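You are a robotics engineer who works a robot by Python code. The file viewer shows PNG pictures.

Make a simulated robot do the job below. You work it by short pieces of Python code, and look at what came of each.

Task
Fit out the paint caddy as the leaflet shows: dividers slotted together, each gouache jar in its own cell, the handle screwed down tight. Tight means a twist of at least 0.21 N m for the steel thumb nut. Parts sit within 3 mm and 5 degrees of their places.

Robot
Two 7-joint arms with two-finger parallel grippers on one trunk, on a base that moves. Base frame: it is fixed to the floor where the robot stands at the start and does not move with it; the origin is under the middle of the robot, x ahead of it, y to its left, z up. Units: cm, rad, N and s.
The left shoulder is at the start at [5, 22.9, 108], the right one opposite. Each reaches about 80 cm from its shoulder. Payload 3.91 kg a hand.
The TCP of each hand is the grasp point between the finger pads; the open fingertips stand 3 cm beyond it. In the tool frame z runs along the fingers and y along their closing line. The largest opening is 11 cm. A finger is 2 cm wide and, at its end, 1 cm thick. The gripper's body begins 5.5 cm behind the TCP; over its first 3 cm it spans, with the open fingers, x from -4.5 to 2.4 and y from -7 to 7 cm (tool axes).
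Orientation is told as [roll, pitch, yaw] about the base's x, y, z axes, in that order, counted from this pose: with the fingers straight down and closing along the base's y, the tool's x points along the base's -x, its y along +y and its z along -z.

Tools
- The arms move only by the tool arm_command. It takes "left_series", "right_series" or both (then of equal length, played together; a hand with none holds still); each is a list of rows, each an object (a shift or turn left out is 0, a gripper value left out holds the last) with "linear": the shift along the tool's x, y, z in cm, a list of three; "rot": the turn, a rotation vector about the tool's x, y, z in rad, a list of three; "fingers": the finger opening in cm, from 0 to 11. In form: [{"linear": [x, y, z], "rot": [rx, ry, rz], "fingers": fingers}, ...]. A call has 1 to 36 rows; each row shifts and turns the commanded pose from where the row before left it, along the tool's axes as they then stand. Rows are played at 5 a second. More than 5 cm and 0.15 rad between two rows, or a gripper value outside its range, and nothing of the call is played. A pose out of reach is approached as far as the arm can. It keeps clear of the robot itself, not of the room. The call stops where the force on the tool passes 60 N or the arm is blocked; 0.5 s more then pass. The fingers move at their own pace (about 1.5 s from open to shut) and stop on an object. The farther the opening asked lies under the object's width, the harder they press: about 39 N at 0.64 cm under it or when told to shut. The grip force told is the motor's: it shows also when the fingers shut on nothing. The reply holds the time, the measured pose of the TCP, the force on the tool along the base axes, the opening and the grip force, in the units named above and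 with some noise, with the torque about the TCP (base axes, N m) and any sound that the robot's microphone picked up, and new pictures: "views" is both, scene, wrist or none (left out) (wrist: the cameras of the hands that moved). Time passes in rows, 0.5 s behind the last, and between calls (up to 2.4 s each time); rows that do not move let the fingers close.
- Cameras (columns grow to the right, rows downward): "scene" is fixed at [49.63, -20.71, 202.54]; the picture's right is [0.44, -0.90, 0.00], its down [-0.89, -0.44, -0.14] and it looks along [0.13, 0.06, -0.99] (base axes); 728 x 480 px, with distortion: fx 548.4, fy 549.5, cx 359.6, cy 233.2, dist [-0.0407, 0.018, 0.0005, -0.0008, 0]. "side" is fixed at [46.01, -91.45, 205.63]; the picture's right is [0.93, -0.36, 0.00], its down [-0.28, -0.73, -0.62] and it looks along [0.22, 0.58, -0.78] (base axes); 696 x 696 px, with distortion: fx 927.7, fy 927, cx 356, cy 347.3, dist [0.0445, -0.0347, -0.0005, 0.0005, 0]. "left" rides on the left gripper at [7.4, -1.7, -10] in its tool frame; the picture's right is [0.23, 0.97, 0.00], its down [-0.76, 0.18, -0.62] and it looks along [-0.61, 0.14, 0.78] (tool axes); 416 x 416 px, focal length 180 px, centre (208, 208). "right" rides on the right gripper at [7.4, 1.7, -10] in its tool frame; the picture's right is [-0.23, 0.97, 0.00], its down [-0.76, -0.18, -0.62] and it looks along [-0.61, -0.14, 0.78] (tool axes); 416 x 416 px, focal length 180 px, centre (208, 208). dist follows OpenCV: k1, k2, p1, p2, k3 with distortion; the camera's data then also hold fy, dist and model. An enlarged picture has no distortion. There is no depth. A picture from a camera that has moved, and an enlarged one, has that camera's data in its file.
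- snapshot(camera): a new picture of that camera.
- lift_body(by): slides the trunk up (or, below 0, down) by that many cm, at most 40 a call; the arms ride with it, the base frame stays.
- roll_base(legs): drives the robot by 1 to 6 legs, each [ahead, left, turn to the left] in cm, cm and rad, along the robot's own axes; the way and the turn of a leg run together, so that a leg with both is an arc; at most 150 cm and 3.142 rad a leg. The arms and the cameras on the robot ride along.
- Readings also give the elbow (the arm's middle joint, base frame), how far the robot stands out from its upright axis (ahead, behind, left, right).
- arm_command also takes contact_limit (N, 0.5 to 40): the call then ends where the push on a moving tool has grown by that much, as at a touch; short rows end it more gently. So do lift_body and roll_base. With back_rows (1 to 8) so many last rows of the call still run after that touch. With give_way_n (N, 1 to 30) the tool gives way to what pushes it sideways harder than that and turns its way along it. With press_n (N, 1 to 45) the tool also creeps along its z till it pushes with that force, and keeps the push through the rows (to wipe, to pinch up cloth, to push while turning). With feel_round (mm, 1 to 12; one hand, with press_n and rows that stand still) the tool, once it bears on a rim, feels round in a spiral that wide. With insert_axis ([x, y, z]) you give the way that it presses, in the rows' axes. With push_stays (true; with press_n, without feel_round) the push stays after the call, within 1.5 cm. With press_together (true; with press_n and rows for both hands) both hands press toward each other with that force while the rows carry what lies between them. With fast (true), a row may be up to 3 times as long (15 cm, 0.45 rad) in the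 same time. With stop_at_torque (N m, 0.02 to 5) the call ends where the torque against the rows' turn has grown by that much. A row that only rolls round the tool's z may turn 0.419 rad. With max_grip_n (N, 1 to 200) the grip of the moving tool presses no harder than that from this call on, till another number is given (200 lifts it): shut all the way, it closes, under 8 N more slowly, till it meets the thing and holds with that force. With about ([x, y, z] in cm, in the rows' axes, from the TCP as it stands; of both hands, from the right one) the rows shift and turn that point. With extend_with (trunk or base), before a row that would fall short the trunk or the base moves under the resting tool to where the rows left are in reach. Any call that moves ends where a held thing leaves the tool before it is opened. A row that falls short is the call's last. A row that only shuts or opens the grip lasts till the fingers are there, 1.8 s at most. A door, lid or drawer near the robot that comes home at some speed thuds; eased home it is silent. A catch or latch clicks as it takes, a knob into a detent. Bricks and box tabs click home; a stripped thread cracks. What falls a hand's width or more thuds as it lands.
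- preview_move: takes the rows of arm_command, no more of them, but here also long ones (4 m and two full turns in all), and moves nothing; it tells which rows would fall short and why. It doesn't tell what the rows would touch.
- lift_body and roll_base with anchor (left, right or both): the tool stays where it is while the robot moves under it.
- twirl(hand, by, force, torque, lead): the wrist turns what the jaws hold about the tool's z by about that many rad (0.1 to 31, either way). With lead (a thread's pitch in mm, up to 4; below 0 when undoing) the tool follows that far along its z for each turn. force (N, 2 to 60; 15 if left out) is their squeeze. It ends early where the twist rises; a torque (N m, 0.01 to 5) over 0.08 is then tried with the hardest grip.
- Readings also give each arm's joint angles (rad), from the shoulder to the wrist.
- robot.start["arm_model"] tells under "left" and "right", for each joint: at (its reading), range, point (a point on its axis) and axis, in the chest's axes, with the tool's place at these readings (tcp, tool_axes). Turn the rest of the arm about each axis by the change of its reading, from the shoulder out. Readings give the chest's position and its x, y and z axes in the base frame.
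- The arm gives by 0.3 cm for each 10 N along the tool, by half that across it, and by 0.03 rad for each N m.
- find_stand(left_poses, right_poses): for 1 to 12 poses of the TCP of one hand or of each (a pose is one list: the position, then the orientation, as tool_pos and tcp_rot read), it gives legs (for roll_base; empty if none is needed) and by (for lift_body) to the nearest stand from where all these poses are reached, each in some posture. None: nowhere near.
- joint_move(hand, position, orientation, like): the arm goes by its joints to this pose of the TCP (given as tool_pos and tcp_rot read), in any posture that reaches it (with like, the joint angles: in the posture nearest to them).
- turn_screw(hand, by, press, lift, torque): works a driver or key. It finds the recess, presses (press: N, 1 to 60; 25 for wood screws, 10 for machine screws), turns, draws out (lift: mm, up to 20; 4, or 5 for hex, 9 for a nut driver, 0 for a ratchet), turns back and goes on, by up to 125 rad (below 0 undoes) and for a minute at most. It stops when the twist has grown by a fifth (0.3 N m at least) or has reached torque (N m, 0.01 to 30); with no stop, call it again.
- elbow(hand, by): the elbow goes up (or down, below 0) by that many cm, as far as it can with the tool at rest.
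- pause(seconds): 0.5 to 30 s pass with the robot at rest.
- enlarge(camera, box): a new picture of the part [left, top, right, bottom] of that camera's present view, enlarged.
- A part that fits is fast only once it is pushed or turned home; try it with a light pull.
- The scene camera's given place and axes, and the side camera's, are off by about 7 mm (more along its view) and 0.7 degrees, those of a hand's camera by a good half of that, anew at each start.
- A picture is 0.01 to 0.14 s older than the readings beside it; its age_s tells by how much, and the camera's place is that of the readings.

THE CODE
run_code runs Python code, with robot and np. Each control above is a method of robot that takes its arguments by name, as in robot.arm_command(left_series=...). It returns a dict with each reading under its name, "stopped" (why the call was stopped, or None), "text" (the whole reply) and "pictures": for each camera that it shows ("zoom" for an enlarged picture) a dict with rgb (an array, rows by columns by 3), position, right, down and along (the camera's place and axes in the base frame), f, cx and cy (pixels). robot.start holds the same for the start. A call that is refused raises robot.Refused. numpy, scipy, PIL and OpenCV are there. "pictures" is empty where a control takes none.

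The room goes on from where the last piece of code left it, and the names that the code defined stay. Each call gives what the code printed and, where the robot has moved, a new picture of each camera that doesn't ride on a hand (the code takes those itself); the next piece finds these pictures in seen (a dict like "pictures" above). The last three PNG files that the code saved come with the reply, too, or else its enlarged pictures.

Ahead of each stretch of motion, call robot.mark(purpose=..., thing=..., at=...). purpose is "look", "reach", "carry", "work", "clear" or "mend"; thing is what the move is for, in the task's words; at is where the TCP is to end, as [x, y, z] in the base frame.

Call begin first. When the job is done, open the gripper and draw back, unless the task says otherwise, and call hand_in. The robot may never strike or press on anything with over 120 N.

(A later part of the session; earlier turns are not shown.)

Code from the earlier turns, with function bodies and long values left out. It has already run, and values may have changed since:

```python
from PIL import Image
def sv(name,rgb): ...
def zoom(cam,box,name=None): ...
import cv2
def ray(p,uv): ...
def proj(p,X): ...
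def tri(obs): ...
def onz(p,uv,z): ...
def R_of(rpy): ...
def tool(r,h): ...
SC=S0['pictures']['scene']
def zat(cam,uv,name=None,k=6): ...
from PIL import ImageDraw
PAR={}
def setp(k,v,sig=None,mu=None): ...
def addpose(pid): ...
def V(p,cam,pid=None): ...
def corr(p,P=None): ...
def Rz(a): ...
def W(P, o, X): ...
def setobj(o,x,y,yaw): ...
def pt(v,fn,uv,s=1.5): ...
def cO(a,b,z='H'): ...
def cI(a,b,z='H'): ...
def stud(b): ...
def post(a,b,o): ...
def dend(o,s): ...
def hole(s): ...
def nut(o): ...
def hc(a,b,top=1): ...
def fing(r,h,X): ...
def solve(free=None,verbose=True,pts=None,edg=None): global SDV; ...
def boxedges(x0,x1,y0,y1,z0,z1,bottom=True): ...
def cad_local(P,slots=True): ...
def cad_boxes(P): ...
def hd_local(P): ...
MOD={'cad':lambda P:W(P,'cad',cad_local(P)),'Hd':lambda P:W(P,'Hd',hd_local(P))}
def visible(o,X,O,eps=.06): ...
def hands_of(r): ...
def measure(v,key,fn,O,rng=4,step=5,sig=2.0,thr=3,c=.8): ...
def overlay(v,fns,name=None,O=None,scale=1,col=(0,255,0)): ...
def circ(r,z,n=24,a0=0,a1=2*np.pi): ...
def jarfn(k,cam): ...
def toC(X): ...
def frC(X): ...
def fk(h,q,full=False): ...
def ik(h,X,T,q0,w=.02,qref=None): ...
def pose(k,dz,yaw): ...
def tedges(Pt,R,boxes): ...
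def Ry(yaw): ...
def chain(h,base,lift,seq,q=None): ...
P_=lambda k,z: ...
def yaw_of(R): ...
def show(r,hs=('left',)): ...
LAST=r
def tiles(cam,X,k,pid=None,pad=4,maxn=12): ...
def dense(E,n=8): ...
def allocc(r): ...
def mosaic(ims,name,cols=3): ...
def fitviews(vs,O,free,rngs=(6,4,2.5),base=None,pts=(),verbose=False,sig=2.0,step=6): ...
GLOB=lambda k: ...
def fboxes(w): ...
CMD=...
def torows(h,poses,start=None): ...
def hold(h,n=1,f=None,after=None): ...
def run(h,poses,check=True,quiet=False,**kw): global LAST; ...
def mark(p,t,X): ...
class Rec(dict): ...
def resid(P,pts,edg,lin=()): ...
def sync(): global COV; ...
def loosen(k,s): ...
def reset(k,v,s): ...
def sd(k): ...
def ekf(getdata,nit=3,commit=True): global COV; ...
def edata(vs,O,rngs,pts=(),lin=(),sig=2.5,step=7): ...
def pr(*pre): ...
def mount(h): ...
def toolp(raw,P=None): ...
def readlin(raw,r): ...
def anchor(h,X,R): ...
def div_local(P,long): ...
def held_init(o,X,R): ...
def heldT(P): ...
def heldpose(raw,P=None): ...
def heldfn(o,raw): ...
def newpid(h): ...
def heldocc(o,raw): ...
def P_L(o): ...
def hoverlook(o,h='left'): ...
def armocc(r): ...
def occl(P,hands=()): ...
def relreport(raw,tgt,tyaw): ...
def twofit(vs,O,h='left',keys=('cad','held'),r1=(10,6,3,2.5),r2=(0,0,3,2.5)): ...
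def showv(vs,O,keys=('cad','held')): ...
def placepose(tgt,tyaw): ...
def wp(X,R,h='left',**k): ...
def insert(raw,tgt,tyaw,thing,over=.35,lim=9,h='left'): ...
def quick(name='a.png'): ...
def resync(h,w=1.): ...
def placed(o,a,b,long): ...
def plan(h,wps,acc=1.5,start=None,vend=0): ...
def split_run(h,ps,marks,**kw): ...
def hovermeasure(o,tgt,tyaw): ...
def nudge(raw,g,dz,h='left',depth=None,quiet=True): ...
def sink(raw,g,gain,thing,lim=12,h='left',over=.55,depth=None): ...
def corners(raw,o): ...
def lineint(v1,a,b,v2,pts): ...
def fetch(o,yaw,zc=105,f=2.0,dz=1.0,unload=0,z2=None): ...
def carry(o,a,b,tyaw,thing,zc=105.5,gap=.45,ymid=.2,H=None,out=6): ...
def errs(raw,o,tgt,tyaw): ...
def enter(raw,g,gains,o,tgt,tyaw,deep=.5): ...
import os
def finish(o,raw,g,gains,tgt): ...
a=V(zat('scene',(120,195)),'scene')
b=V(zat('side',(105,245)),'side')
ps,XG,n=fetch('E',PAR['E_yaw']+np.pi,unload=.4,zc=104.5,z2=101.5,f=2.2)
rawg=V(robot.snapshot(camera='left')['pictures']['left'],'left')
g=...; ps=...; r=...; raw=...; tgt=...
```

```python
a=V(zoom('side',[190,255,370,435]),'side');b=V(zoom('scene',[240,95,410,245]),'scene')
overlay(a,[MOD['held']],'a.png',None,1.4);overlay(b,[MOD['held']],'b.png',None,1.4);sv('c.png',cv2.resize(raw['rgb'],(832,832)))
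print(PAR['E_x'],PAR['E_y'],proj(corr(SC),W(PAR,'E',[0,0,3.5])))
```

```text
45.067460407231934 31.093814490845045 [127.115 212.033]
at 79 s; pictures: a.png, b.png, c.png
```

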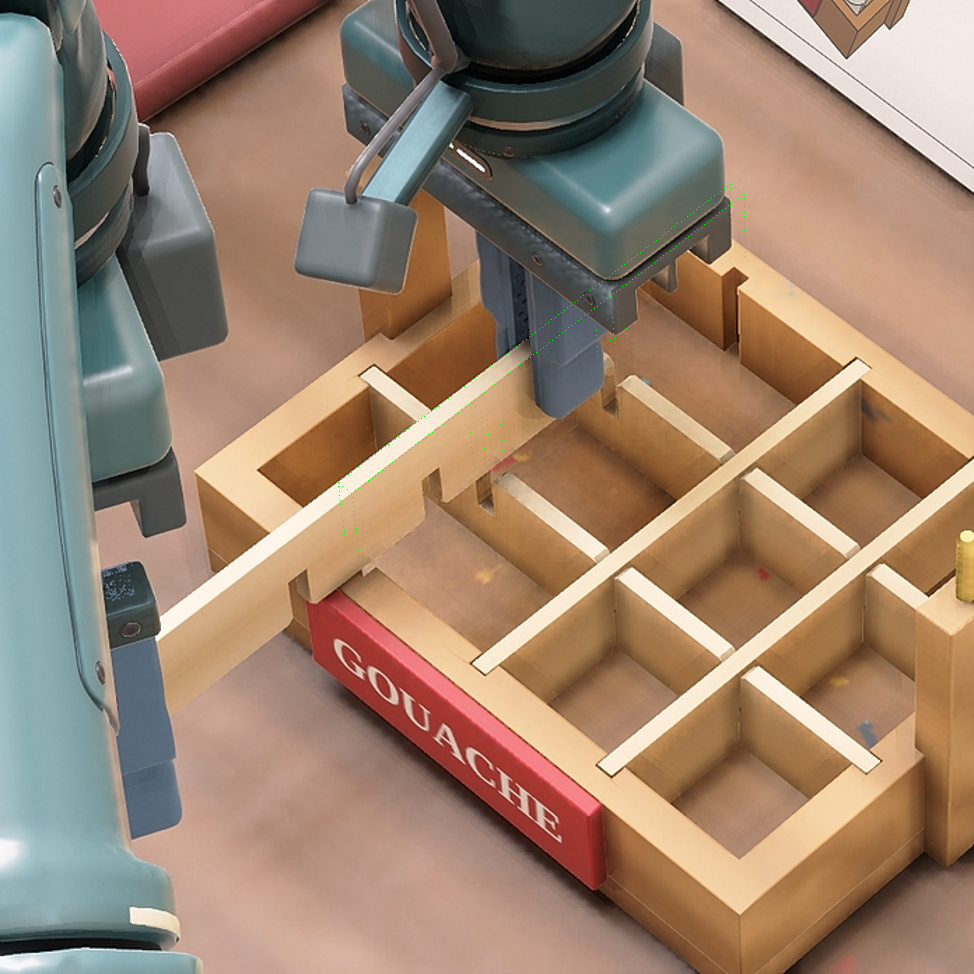

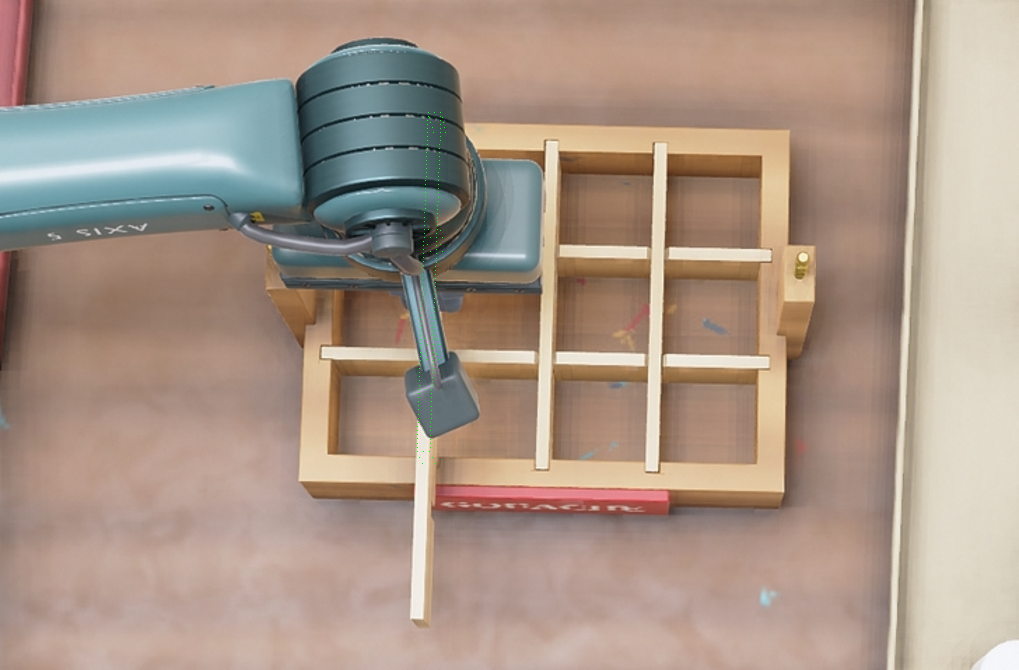

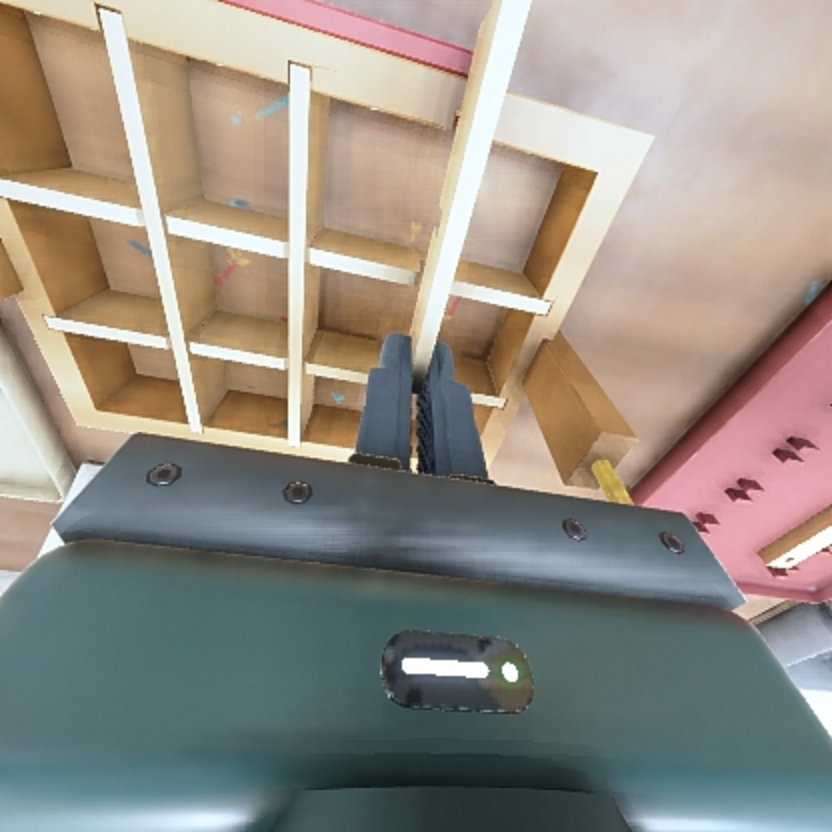

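```python
c,R=heldpose(raw);Xe=onz(corr(b),(420/1.4,621/1.4),c[2]);X,Rt=toolp(raw);d=(Xe-X)@Rt;print(d)
reset('h_x',d[0]-PAR['dS'],.2);loosen('h_p',.02);loosen('h_z',.15);loosen('h_w',.004);loosen('h_y',.03)
PAR['h_y']+=0
raw,vs,O=hoverlook('E');E=twofit(vs,O,r1=(10,7,5,3,2.5),r2=(0,7,5,3,2.5))
pr('h_');corners(raw,'E')
overlay(a,[MOD['held']],'a.png',None,1.4);overlay(b,[MOD['held']],'b.png',None,1.4)
```

```text
[15.818 -0.062  0.834]
  fit n=6 rms=0.32 prior chi2=0.4
  fit n=2173 rms=0.21 prior chi2=4.4
h_x=7.753(0.032) h_z=0.872(0.062) h_y=0.033(0.010) h_p=-0.000(0.004) h_w=0.005(0.002) h_r=0.000(0.004)
  end -1 top [-15.676   5.253   8.639] bottom [-15.664   5.259   5.098]
  end 1 top [0.309 5.237 8.692] bottom [0.32  5.243 5.151]
at 79 s; pictures: a.png, b.png
```

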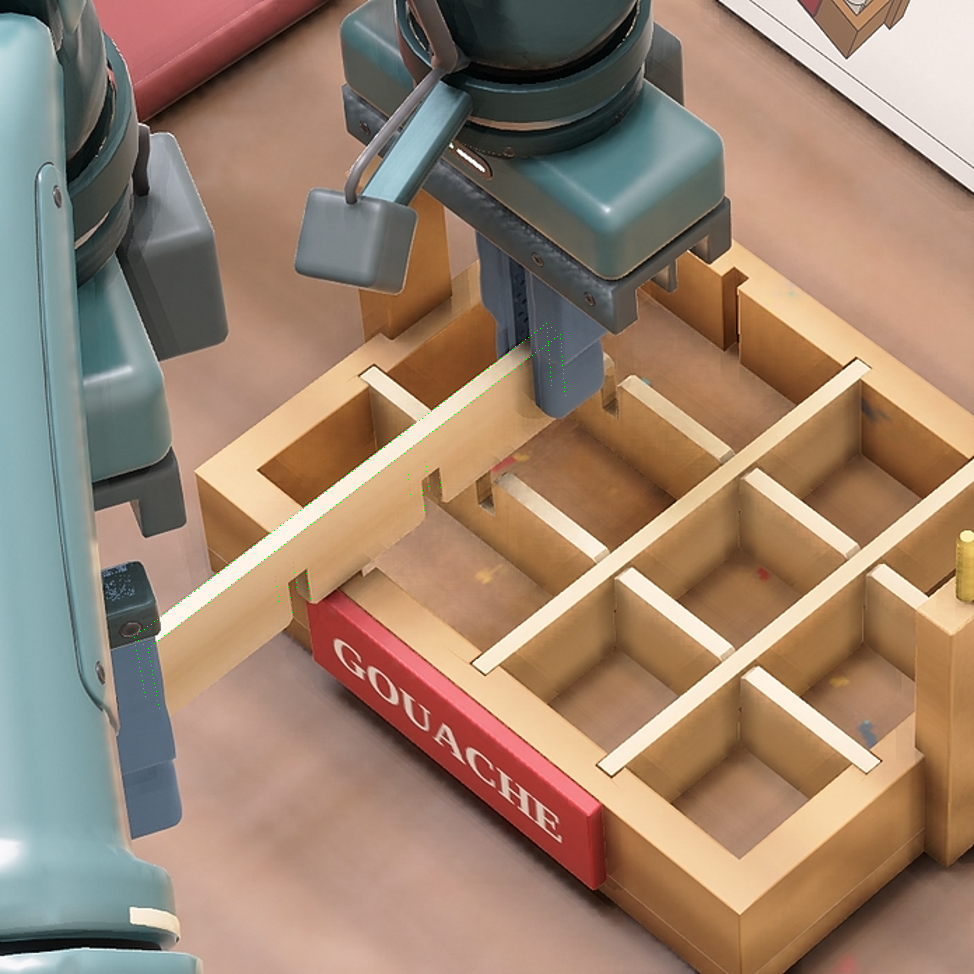

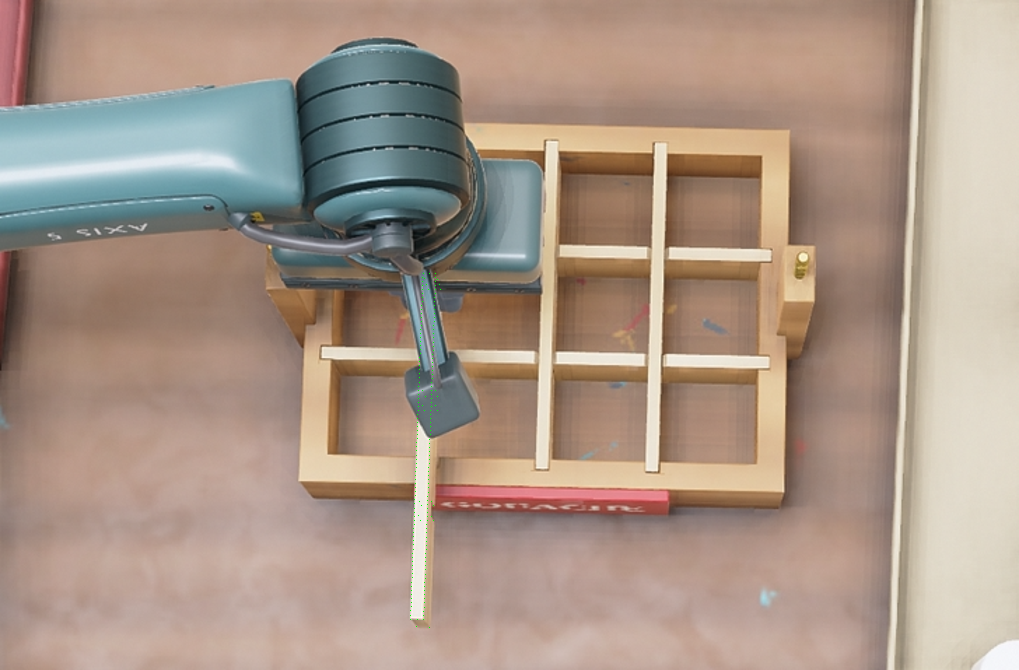

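```python
reset('h_x',7.13,.15);loosen('h_p',.01);loosen('h_z',.1);loosen('h_w',.003);loosen('h_y',.02)
O=allocc(LAST)+heldocc('E',raw);E=twofit(vs,O,r1=(6,4,3,2.5),r2=(6,4,3,2.5));pr('h_');corners(raw,'E')
overlay(a,[MOD['held']],'c.png',None,1.2)
anchor('left',*toolp(raw));tgt=[0,5.2,PAR['H']]
Xt,Rt=placepose([0,5.2,PAR['H']+PAR['dh']+.38],0);X0=CMD['left']['X'];print(toC(X0),toC(Xt))
assert 6.9<PAR['h_x']<7.4
w=wp(Xt,Rt);w0=dict(w,X=Xt+[0,0,.7],r=.5,v=2.5);ps=plan('left',[dict(X=X0+[0,0,.8],r=.7,v=2),w0,dict(X=Xt,v=.4)]);ps+=hold('left',1,None,ps[-1])
mark('mend','short divider',Xt);r=run('left',ps)
raw,vs,O,g=hovermeasure('E',tgt,0);print(errs(raw,'E',tgt,0))
```

```text
fit n=2117 rms=0.21 prior chi2=0.9
h_x=7.061(0.038) h_z=0.878(0.062) h_y=0.033(0.009) h_p=-0.001(0.004) h_w=0.005(0.002) h_r=0.000(0.003)
  end -1 top [-14.983   5.257   8.633] bottom [-14.968   5.261   5.092]
  end 1 top [1.002 5.235 8.697] bottom [1.017 5.24  5.156]
  anchor by [ 0.012  0.05  -0.19 ] [ 0.003 -0.002  0.003]
[0.069 5.24  9.564] [7.062 5.204 9.651]
t 80.4 stopped None
left pos [77.62, 3.97, 94.48] rot [0.002, 0.001, 0.435] F [0.0, 0.2, -0.6] T [0.01, 0.02, -0.02] w 0.48 g 38.8 
  q [1.728, 0.361, -1.66, 1.129, -1.424, 1.606, -1.95] elbow [54.65, 22.78, 112.19] chest [20.53, -9.02, 107.84]
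["left joints allow a turn about the tool's z of: [1.047, -5.236]"]
  rows 7 off cmd [-0.069 -0.088 -0.147] [0.001 0.001 0.   ] None
  fit n=6 rms=0.49 prior chi2=0.8
  fit n=2510 rms=0.20 prior chi2=11.5
cad_x=73.427(0.018) cad_y=-3.609(0.020) cad_yaw=0.429(0.001) zt=84.980(0.073) ztray=85.314(0.081) h_x=7.054(0.031) h_z=0.885(0.060) h_y=0.038(0.009) h_p=-0.001(0.003) h_w=0.006(0.001) h_r=0.001(0.003)
  held vs place [ 0.0277 -0.0892  3.756  -0.0003  0.0007 -0.0016] sd [0.0232 0.0108 0.0436 0.0033 0.0029 0.0011]
  bottom off 0.025293247321464683 -0.09026246861364814
[[ 0.025 -0.077  0.221]
 [ 0.025 -0.103  0.21 ]]
at 80 s; pictures: scene, side, c.png, a.png, b.png
```

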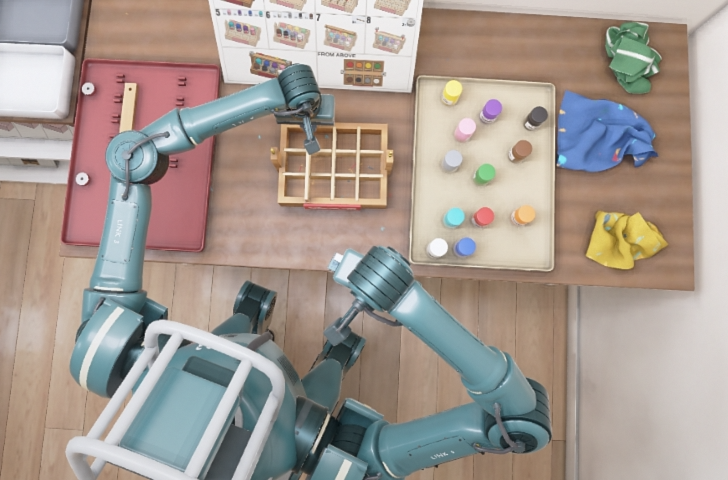

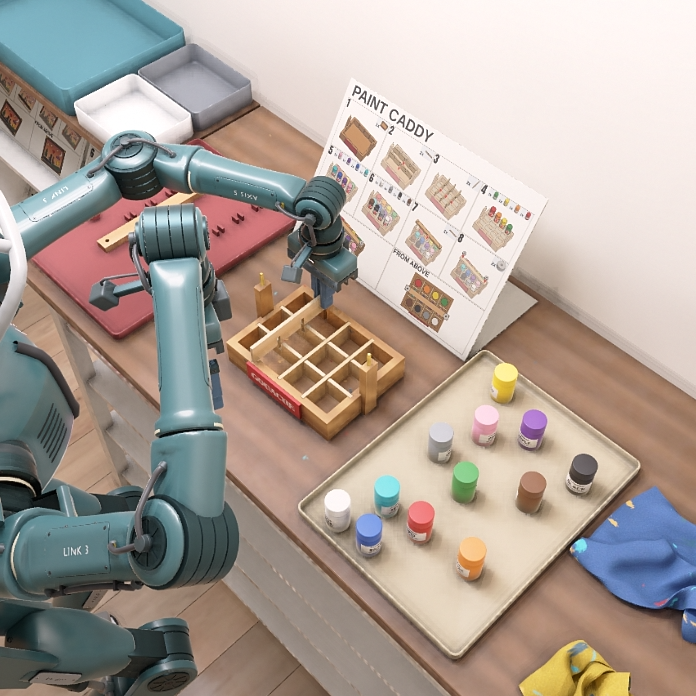

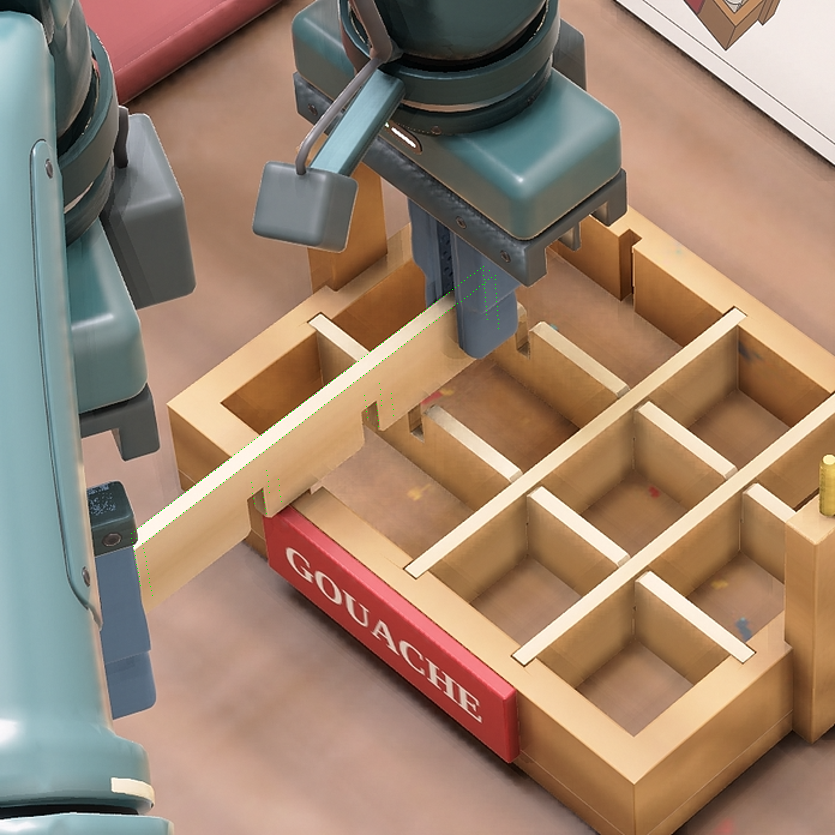

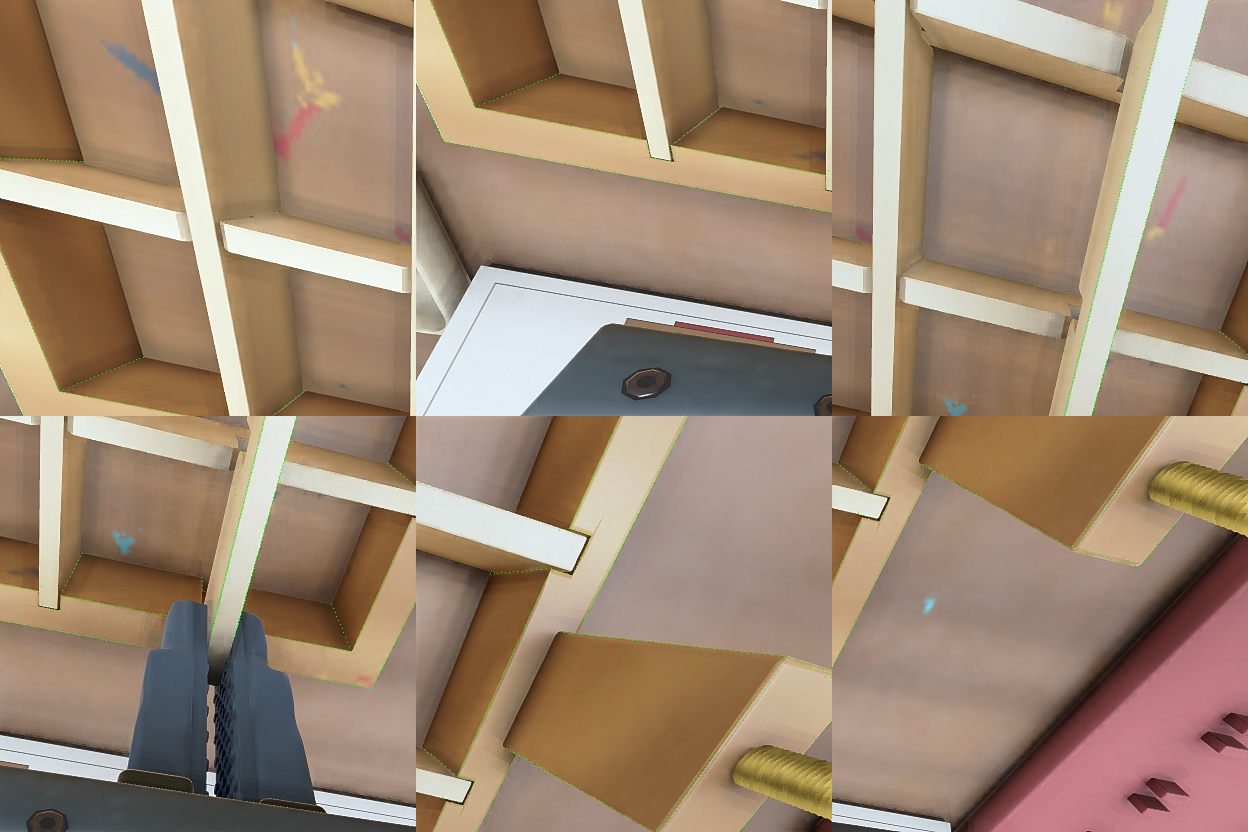

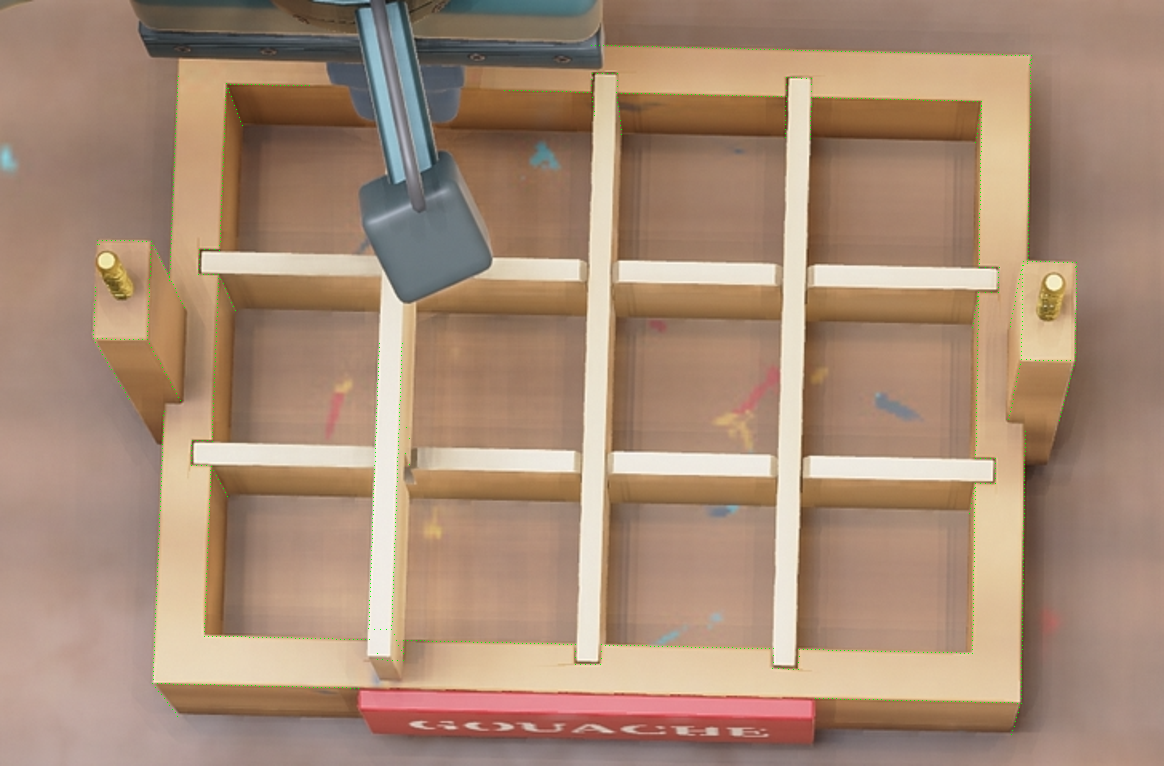

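```python
a=V(zoom('side',[240,295,320,375]),'side');b=V(zoom('scene',[280,160,340,215]),'scene')
def ov2(v,fns,name,scale=1.3):
    q=corr(v);im=Image.fromarray(v['rgb']);im=im.resize((int(im.width*scale),int(im.height*scale)),Image.BICUBIC);d=ImageDraw.Draw(im)
    for fn in fns:
        for A,B in (fn(PAR) if callable(fn) else fn):
            if (A-q['position'])@q['along']>1 and (B-q['position'])@q['along']>1: d.line([tuple(proj(q,A)*scale-.5),tuple(proj(q,B)*scale-.5)],fill=(0,0,255))
    if name: im.save(name)
    return im
ov2(a,[MOD['held']],'a.png');ov2(b,[MOD['held']],'b.png');sv('c.png',a['rgb'])
```

```text
at 80 s; pictures: a.png, b.png, c.png
```

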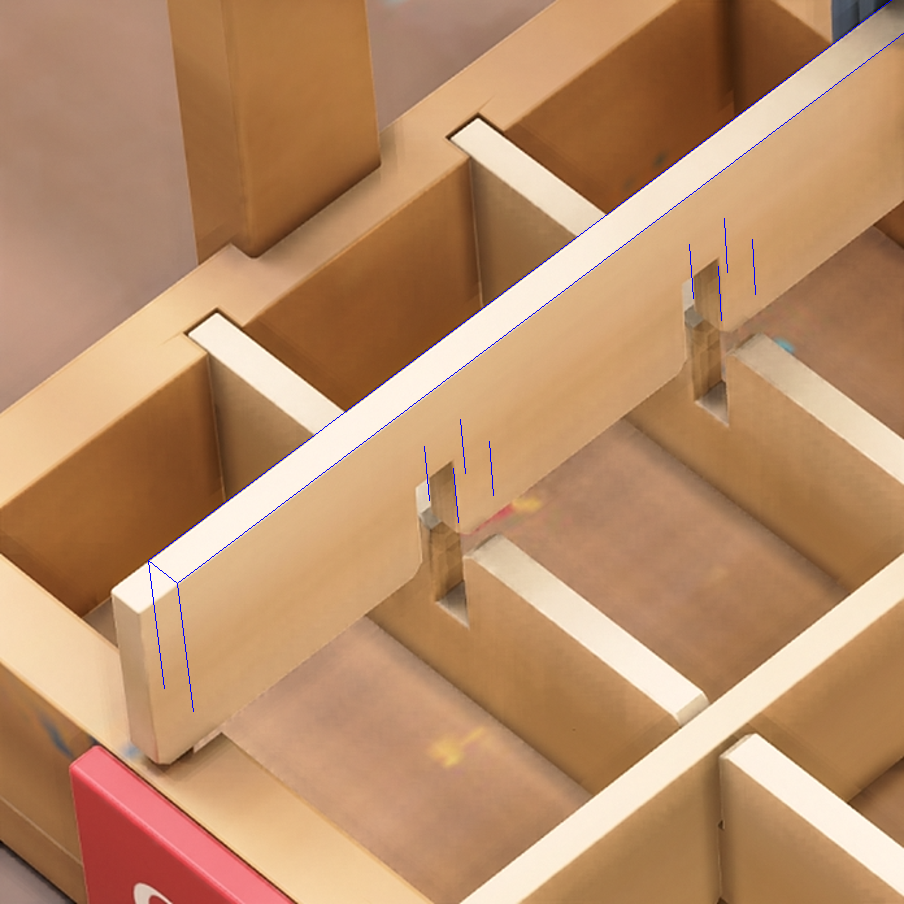

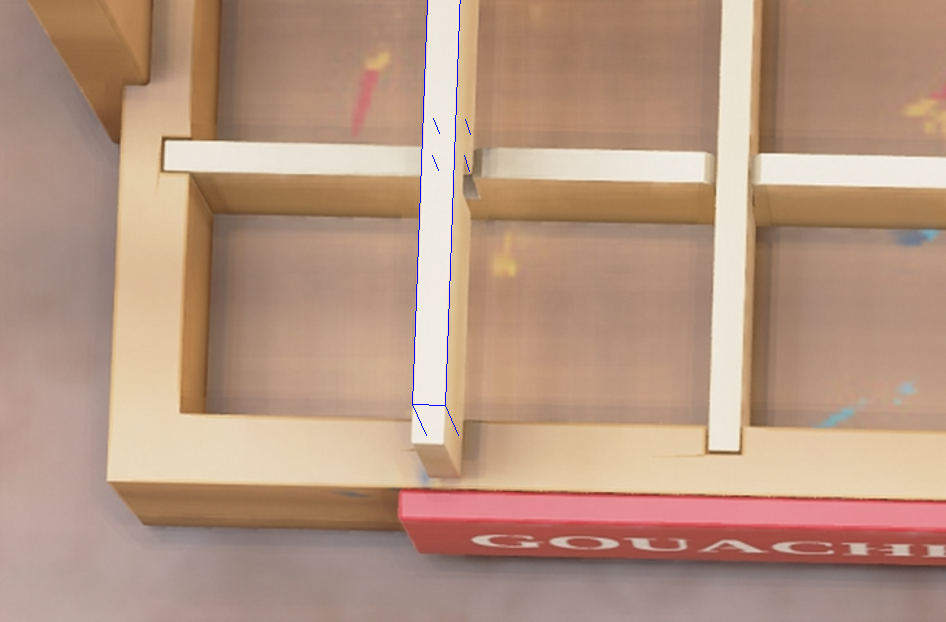

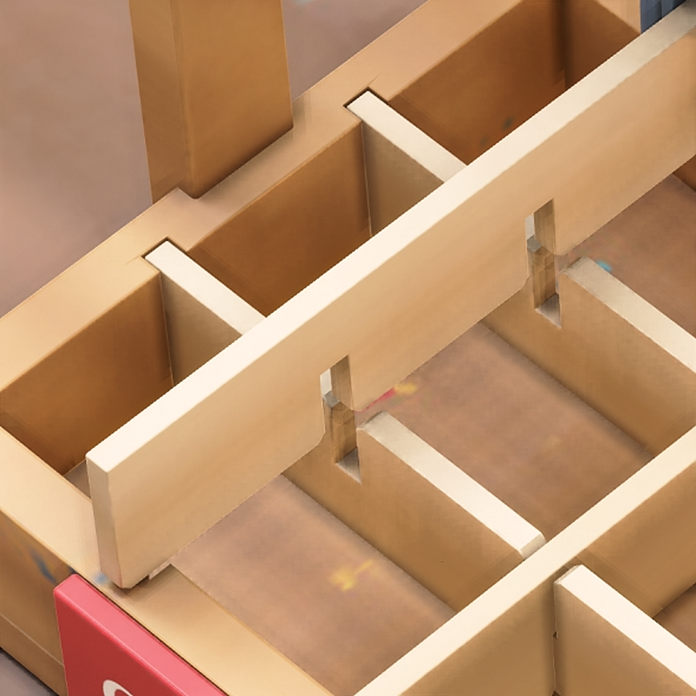

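```python
reset('h_x',7.76,.1);loosen('h_p',.01);loosen('h_z',.1);loosen('h_w',.002);loosen('h_y',.02)
vs['side'].append(a);vs['scene'].append(b)
O=allocc(LAST)+heldocc('E',raw);E=twofit(vs,O,r1=(5,4,3,2.5),r2=(5,4,3,2.5));pr('h_');g=relreport(raw,tgt,0);print(errs(raw,'E',tgt,0))
ov2(a,[MOD['held']],'c.png')
def nudge(raw,g,dz,h='left',depth=None,quiet=True):
    depth=PAR['dh'] if depth is None else depth
    anchor(h,*toolp(raw));c=CMD[h];Rc=Rz(PAR['cad_yaw']);hc=heldpose(raw)[0]
    d=Rc@np.array([-(g[0]-g[4]*depth),-(g[1]+g[3]*depth),-dz]);Q=Rz(-g[5])
    return dict(c,X=hc+Q@(c['X']-hc)+d,R=Q@c['R'],yaw=c['yaw']-g[5])
p=nudge(raw,g*np.array([1,.8,1,.8,1,.5]),.04);c=CMD['left']
r=run('left',[dict(p,X=(p['X']+c['X'])/2+[0,0,.03]),p]+hold('left',1,None,p),quiet=True)
raw,vs,O,g=hovermeasure('E',tgt,0);print(errs(raw,'E',tgt,0));os.remove('a.png')
```

```text
fit n=3486 rms=0.21 prior chi2=5.6
h_x=7.755(0.024) h_z=0.908(0.060) h_y=0.052(0.009) h_p=-0.002(0.002) h_w=0.008(0.001) h_r=0.002(0.003)
  held vs place [-0.6755 -0.0841  3.74   -0.0012 -0.0005 -0.0022] sd [0.0103 0.0083 0.0419 0.0029 0.0019 0.0009]
[[-0.674 -0.071  0.197]
 [-0.674 -0.106  0.205]]
  anchor by [ 0.065 -0.086 -0.159] [-0.     0.001 -0.001]
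  rows 3 off cmd [-0.074  0.247 -0.017] [0.001 0.001 0.002] None
  fit n=6 rms=0.48 prior chi2=0.9
  fit n=2692 rms=0.20 prior chi2=7.7
cad_x=73.424(0.017) cad_y=-3.601(0.019) cad_yaw=0.428(0.001) zt=84.972(0.073) ztray=85.309(0.081) h_x=7.749(0.023) h_z=0.908(0.059) h_y=0.054(0.009) h_p=-0.002(0.002) h_w=0.008(0.001) h_r=0.002(0.003)
  held vs place [ 0.0123  0.085   3.747  -0.0016 -0.0002 -0.0005] sd [0.0101 0.0098 0.0421 0.0028 0.0019 0.0008]
  bottom off 0.013045305932750814 0.07928923484246625
[[0.013 0.083 0.206]
 [0.013 0.075 0.209]]
at 81 s; pictures: scene, side, c.png, b.png
```

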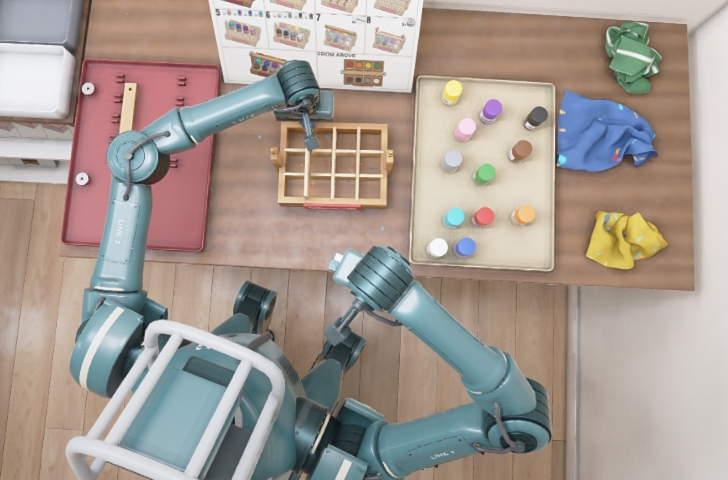

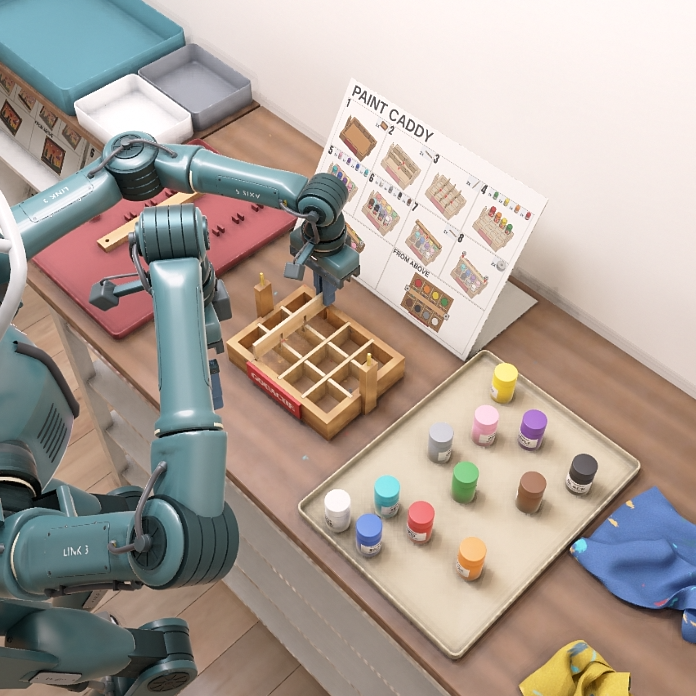

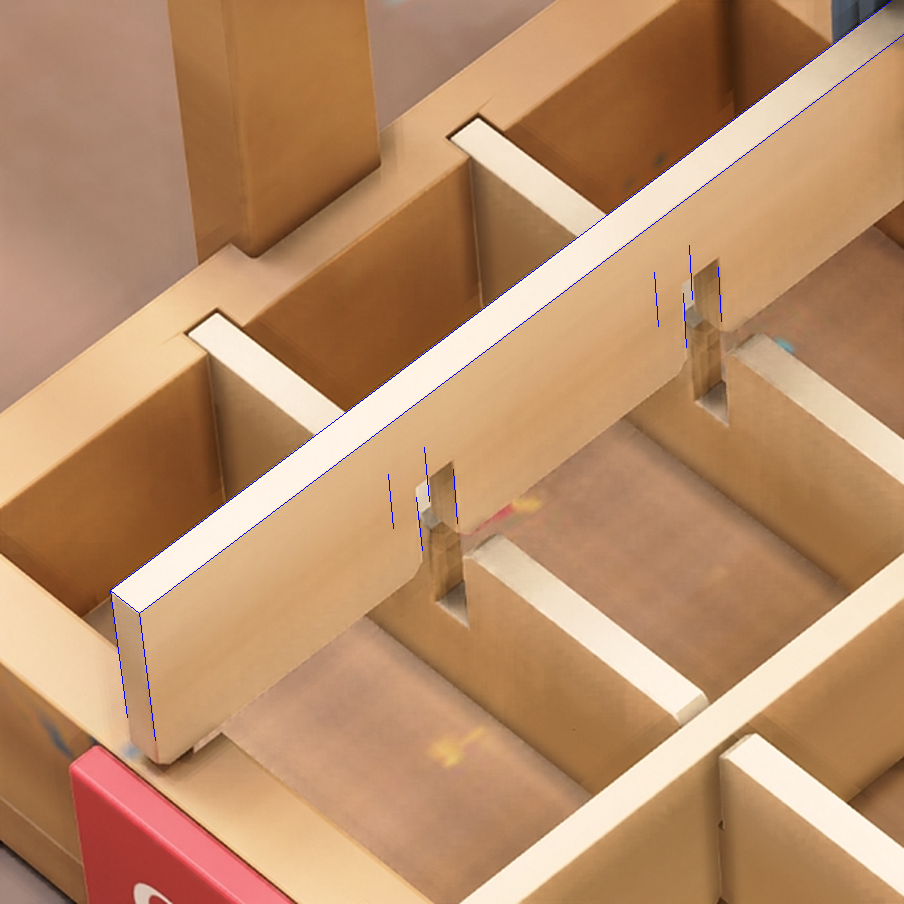

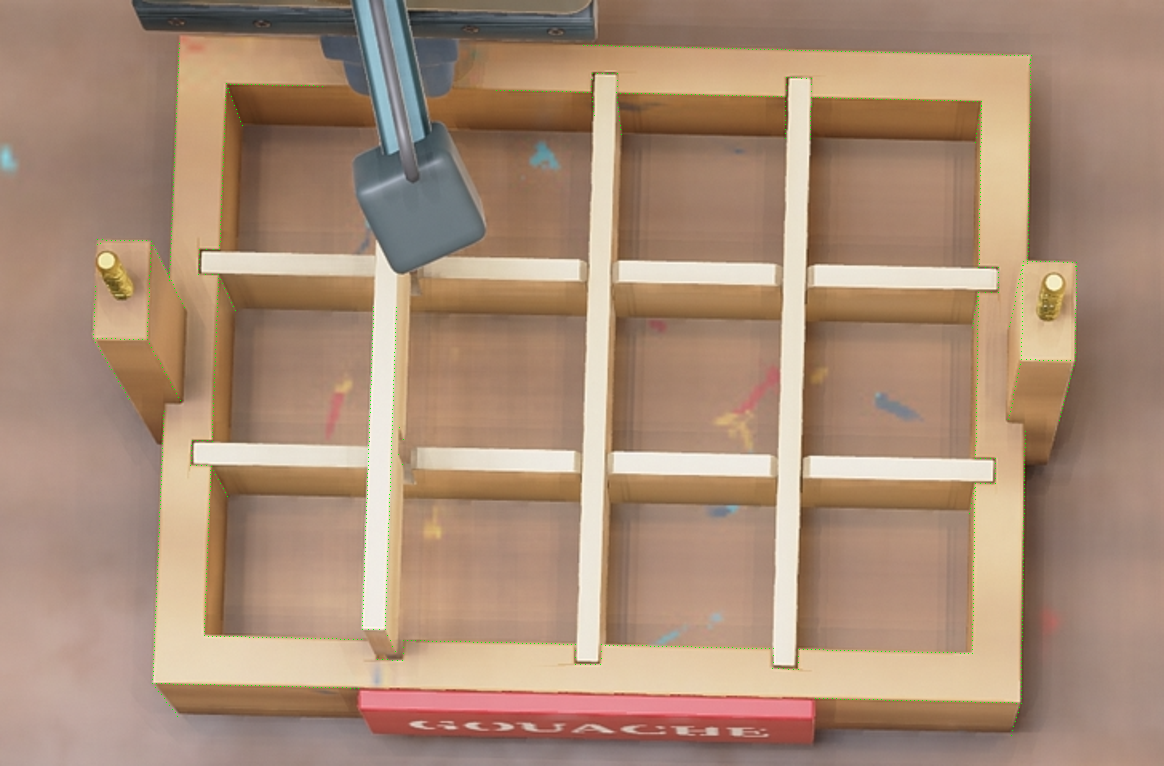

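```python
mark('work','short divider',CMD['left']['X']-[0,0,1.4])
raw,g,e=enter(raw,g,[.5,.72,1,.72,.5,.3],'E',tgt,0,deep=.45);os.remove('b.png');quick();
```

```text
anchor by [-0.038  0.108  0.042] [-0.     0.     0.001]
t 82.7 stopped stopped in row 5 (left hand): the force on the tool changed by as much as was asked; the commanded pose now lies on the row's line, as far along as the tool got
left pos [78.54, 4.34, 94.21] rot [0.002, 0.002, 0.436] F [0.2, 0.4, 0.0] T [0.02, -0.02, -0.01] w 0.48 g 38.6 
  q [1.721, 0.349, -1.66, 1.087, -1.428, 1.606, -1.977] elbow [54.97, 22.87, 111.96] chest [20.52, -9.01, 107.84]
["left joints allow a turn about the tool's z of: [0.873, -5.061]", "stopped in row 5 (left hand): the force on the tool changed by as much as was asked; the commanded pose now lies on the row's line, as far along as the tool got"]
  rows 5 off cmd [ 0.227 -0.037  0.418] [0.002 0.001 0.001] stopped in row 5 (left hand): the force on the tool changed by as much as was asked; the commanded pose now lies on the row's line, as far along as the tool got
  fit n=6 rms=0.46 prior chi2=0.8
  fit n=2696 rms=0.20 prior chi2=4.8
cad_x=73.426(0.017) cad_y=-3.605(0.019) cad_yaw=0.427(0.001) zt=84.967(0.073) ztray=85.303(0.081) h_x=7.748(0.026) h_z=0.909(0.059) h_y=0.059(0.009) h_p=0.000(0.003) h_w=0.008(0.001) h_r=0.002(0.003)
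  held vs place [ 0.0828 -0.0881  3.5592 -0.0012  0.0017 -0.0006] sd [0.015  0.0096 0.0418 0.0027 0.0031 0.0011]
  bottom off 0.07687774118749818 -0.0923887085445542
[[ 0.077 -0.087  0.032]
 [ 0.077 -0.097  0.006]]
at 83 s; pictures: scene, side, a.png
```

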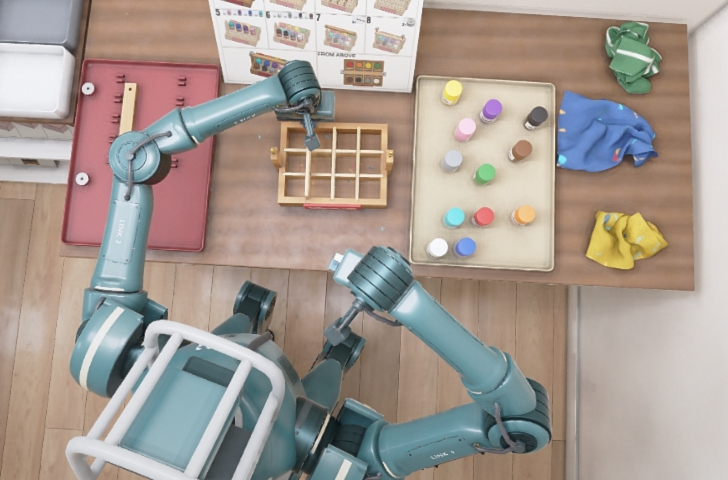

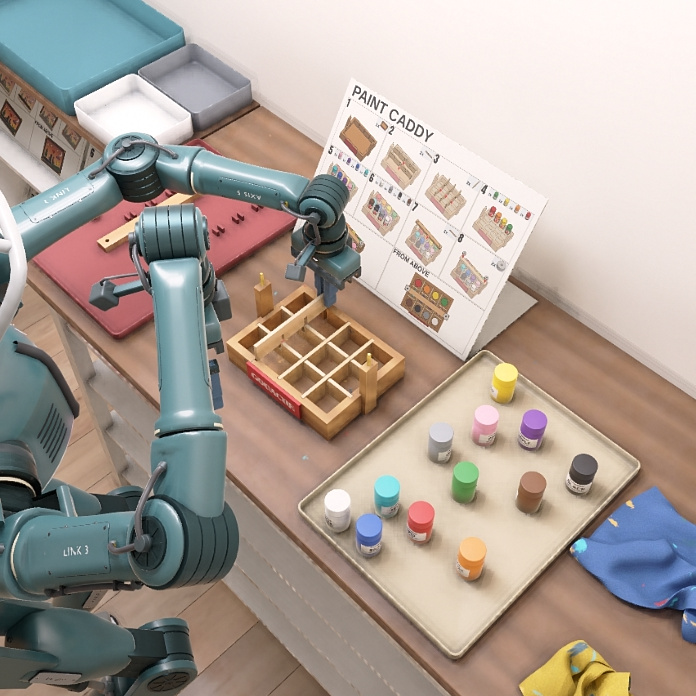

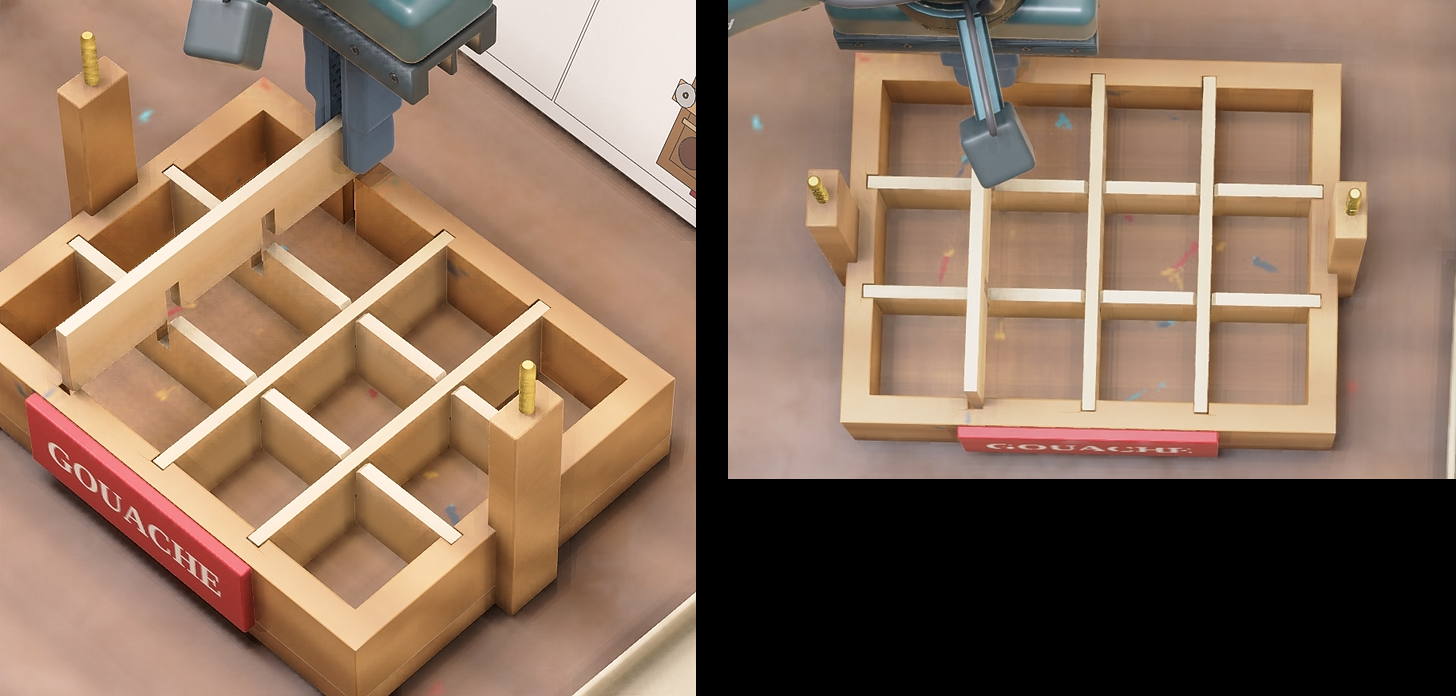

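```python
anchor('left',*toolp(raw));c=CMD['left'];z0=c['X'][2];dd=Rz(PAR['cad_yaw'])@np.array([-.06,.06,0])
ps=[dict(c,X=c['X']+dd*s) for s in(.3,.65,1)];ps+=hold('left',5,None,ps[-1])
r=run('left',ps,press_n=4);print(r['left_tool_pos'][2]-z0)
loosen('h_p',.03);loosen('h_x',.05);loosen('h_w',.003);loosen('h_z',.1)
raw,vs,O,g=hovermeasure('E',tgt,0);print(errs(raw,'E',tgt,0));os.remove('b.png');quick();
```

```text
anchor by [ 0.123 -0.085  0.492] [ 0.001 -0.    -0.   ]
t 84.4 stopped None
left pos [78.52, 4.37, 94.21] rot [-0.002, 0.004, 0.436] F [1.0, -0.6, 3.3] T [-0.05, 0.0, 0.02] w 0.48 g 39.1 
  q [1.719, 0.353, -1.658, 1.091, -1.428, 1.602, -1.977] elbow [54.84, 22.97, 112.18] chest [20.51, -9.03, 107.84]
["left joints allow a turn about the tool's z of: [0.873, -5.061]"]
  rows 8 off cmd [ 0.164  0.047 -0.074] [-0.004  0.001  0.001] None
-0.07403043154091904
  fit n=6 rms=0.62 prior chi2=1.3
  fit n=2695 rms=0.20 prior chi2=3.0
cad_x=73.427(0.017) cad_y=-3.603(0.018) cad_yaw=0.427(0.001) zt=84.963(0.073) ztray=85.299(0.081) h_x=7.751(0.026) h_z=0.898(0.060) h_y=0.062(0.008) h_p=0.000(0.003) h_w=0.009(0.001) h_r=0.002(0.003)
  held vs place [ 0.0728 -0.0672  3.5719 -0.0051  0.0018 -0.0003] sd [0.0162 0.0101 0.0435 0.0026 0.0033 0.0012]
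  bottom off 0.06654905254903014 -0.08518142416999278
[[ 0.067 -0.083  0.045]
 [ 0.067 -0.088  0.017]]
at 84 s; pictures: scene, side, a.png
```

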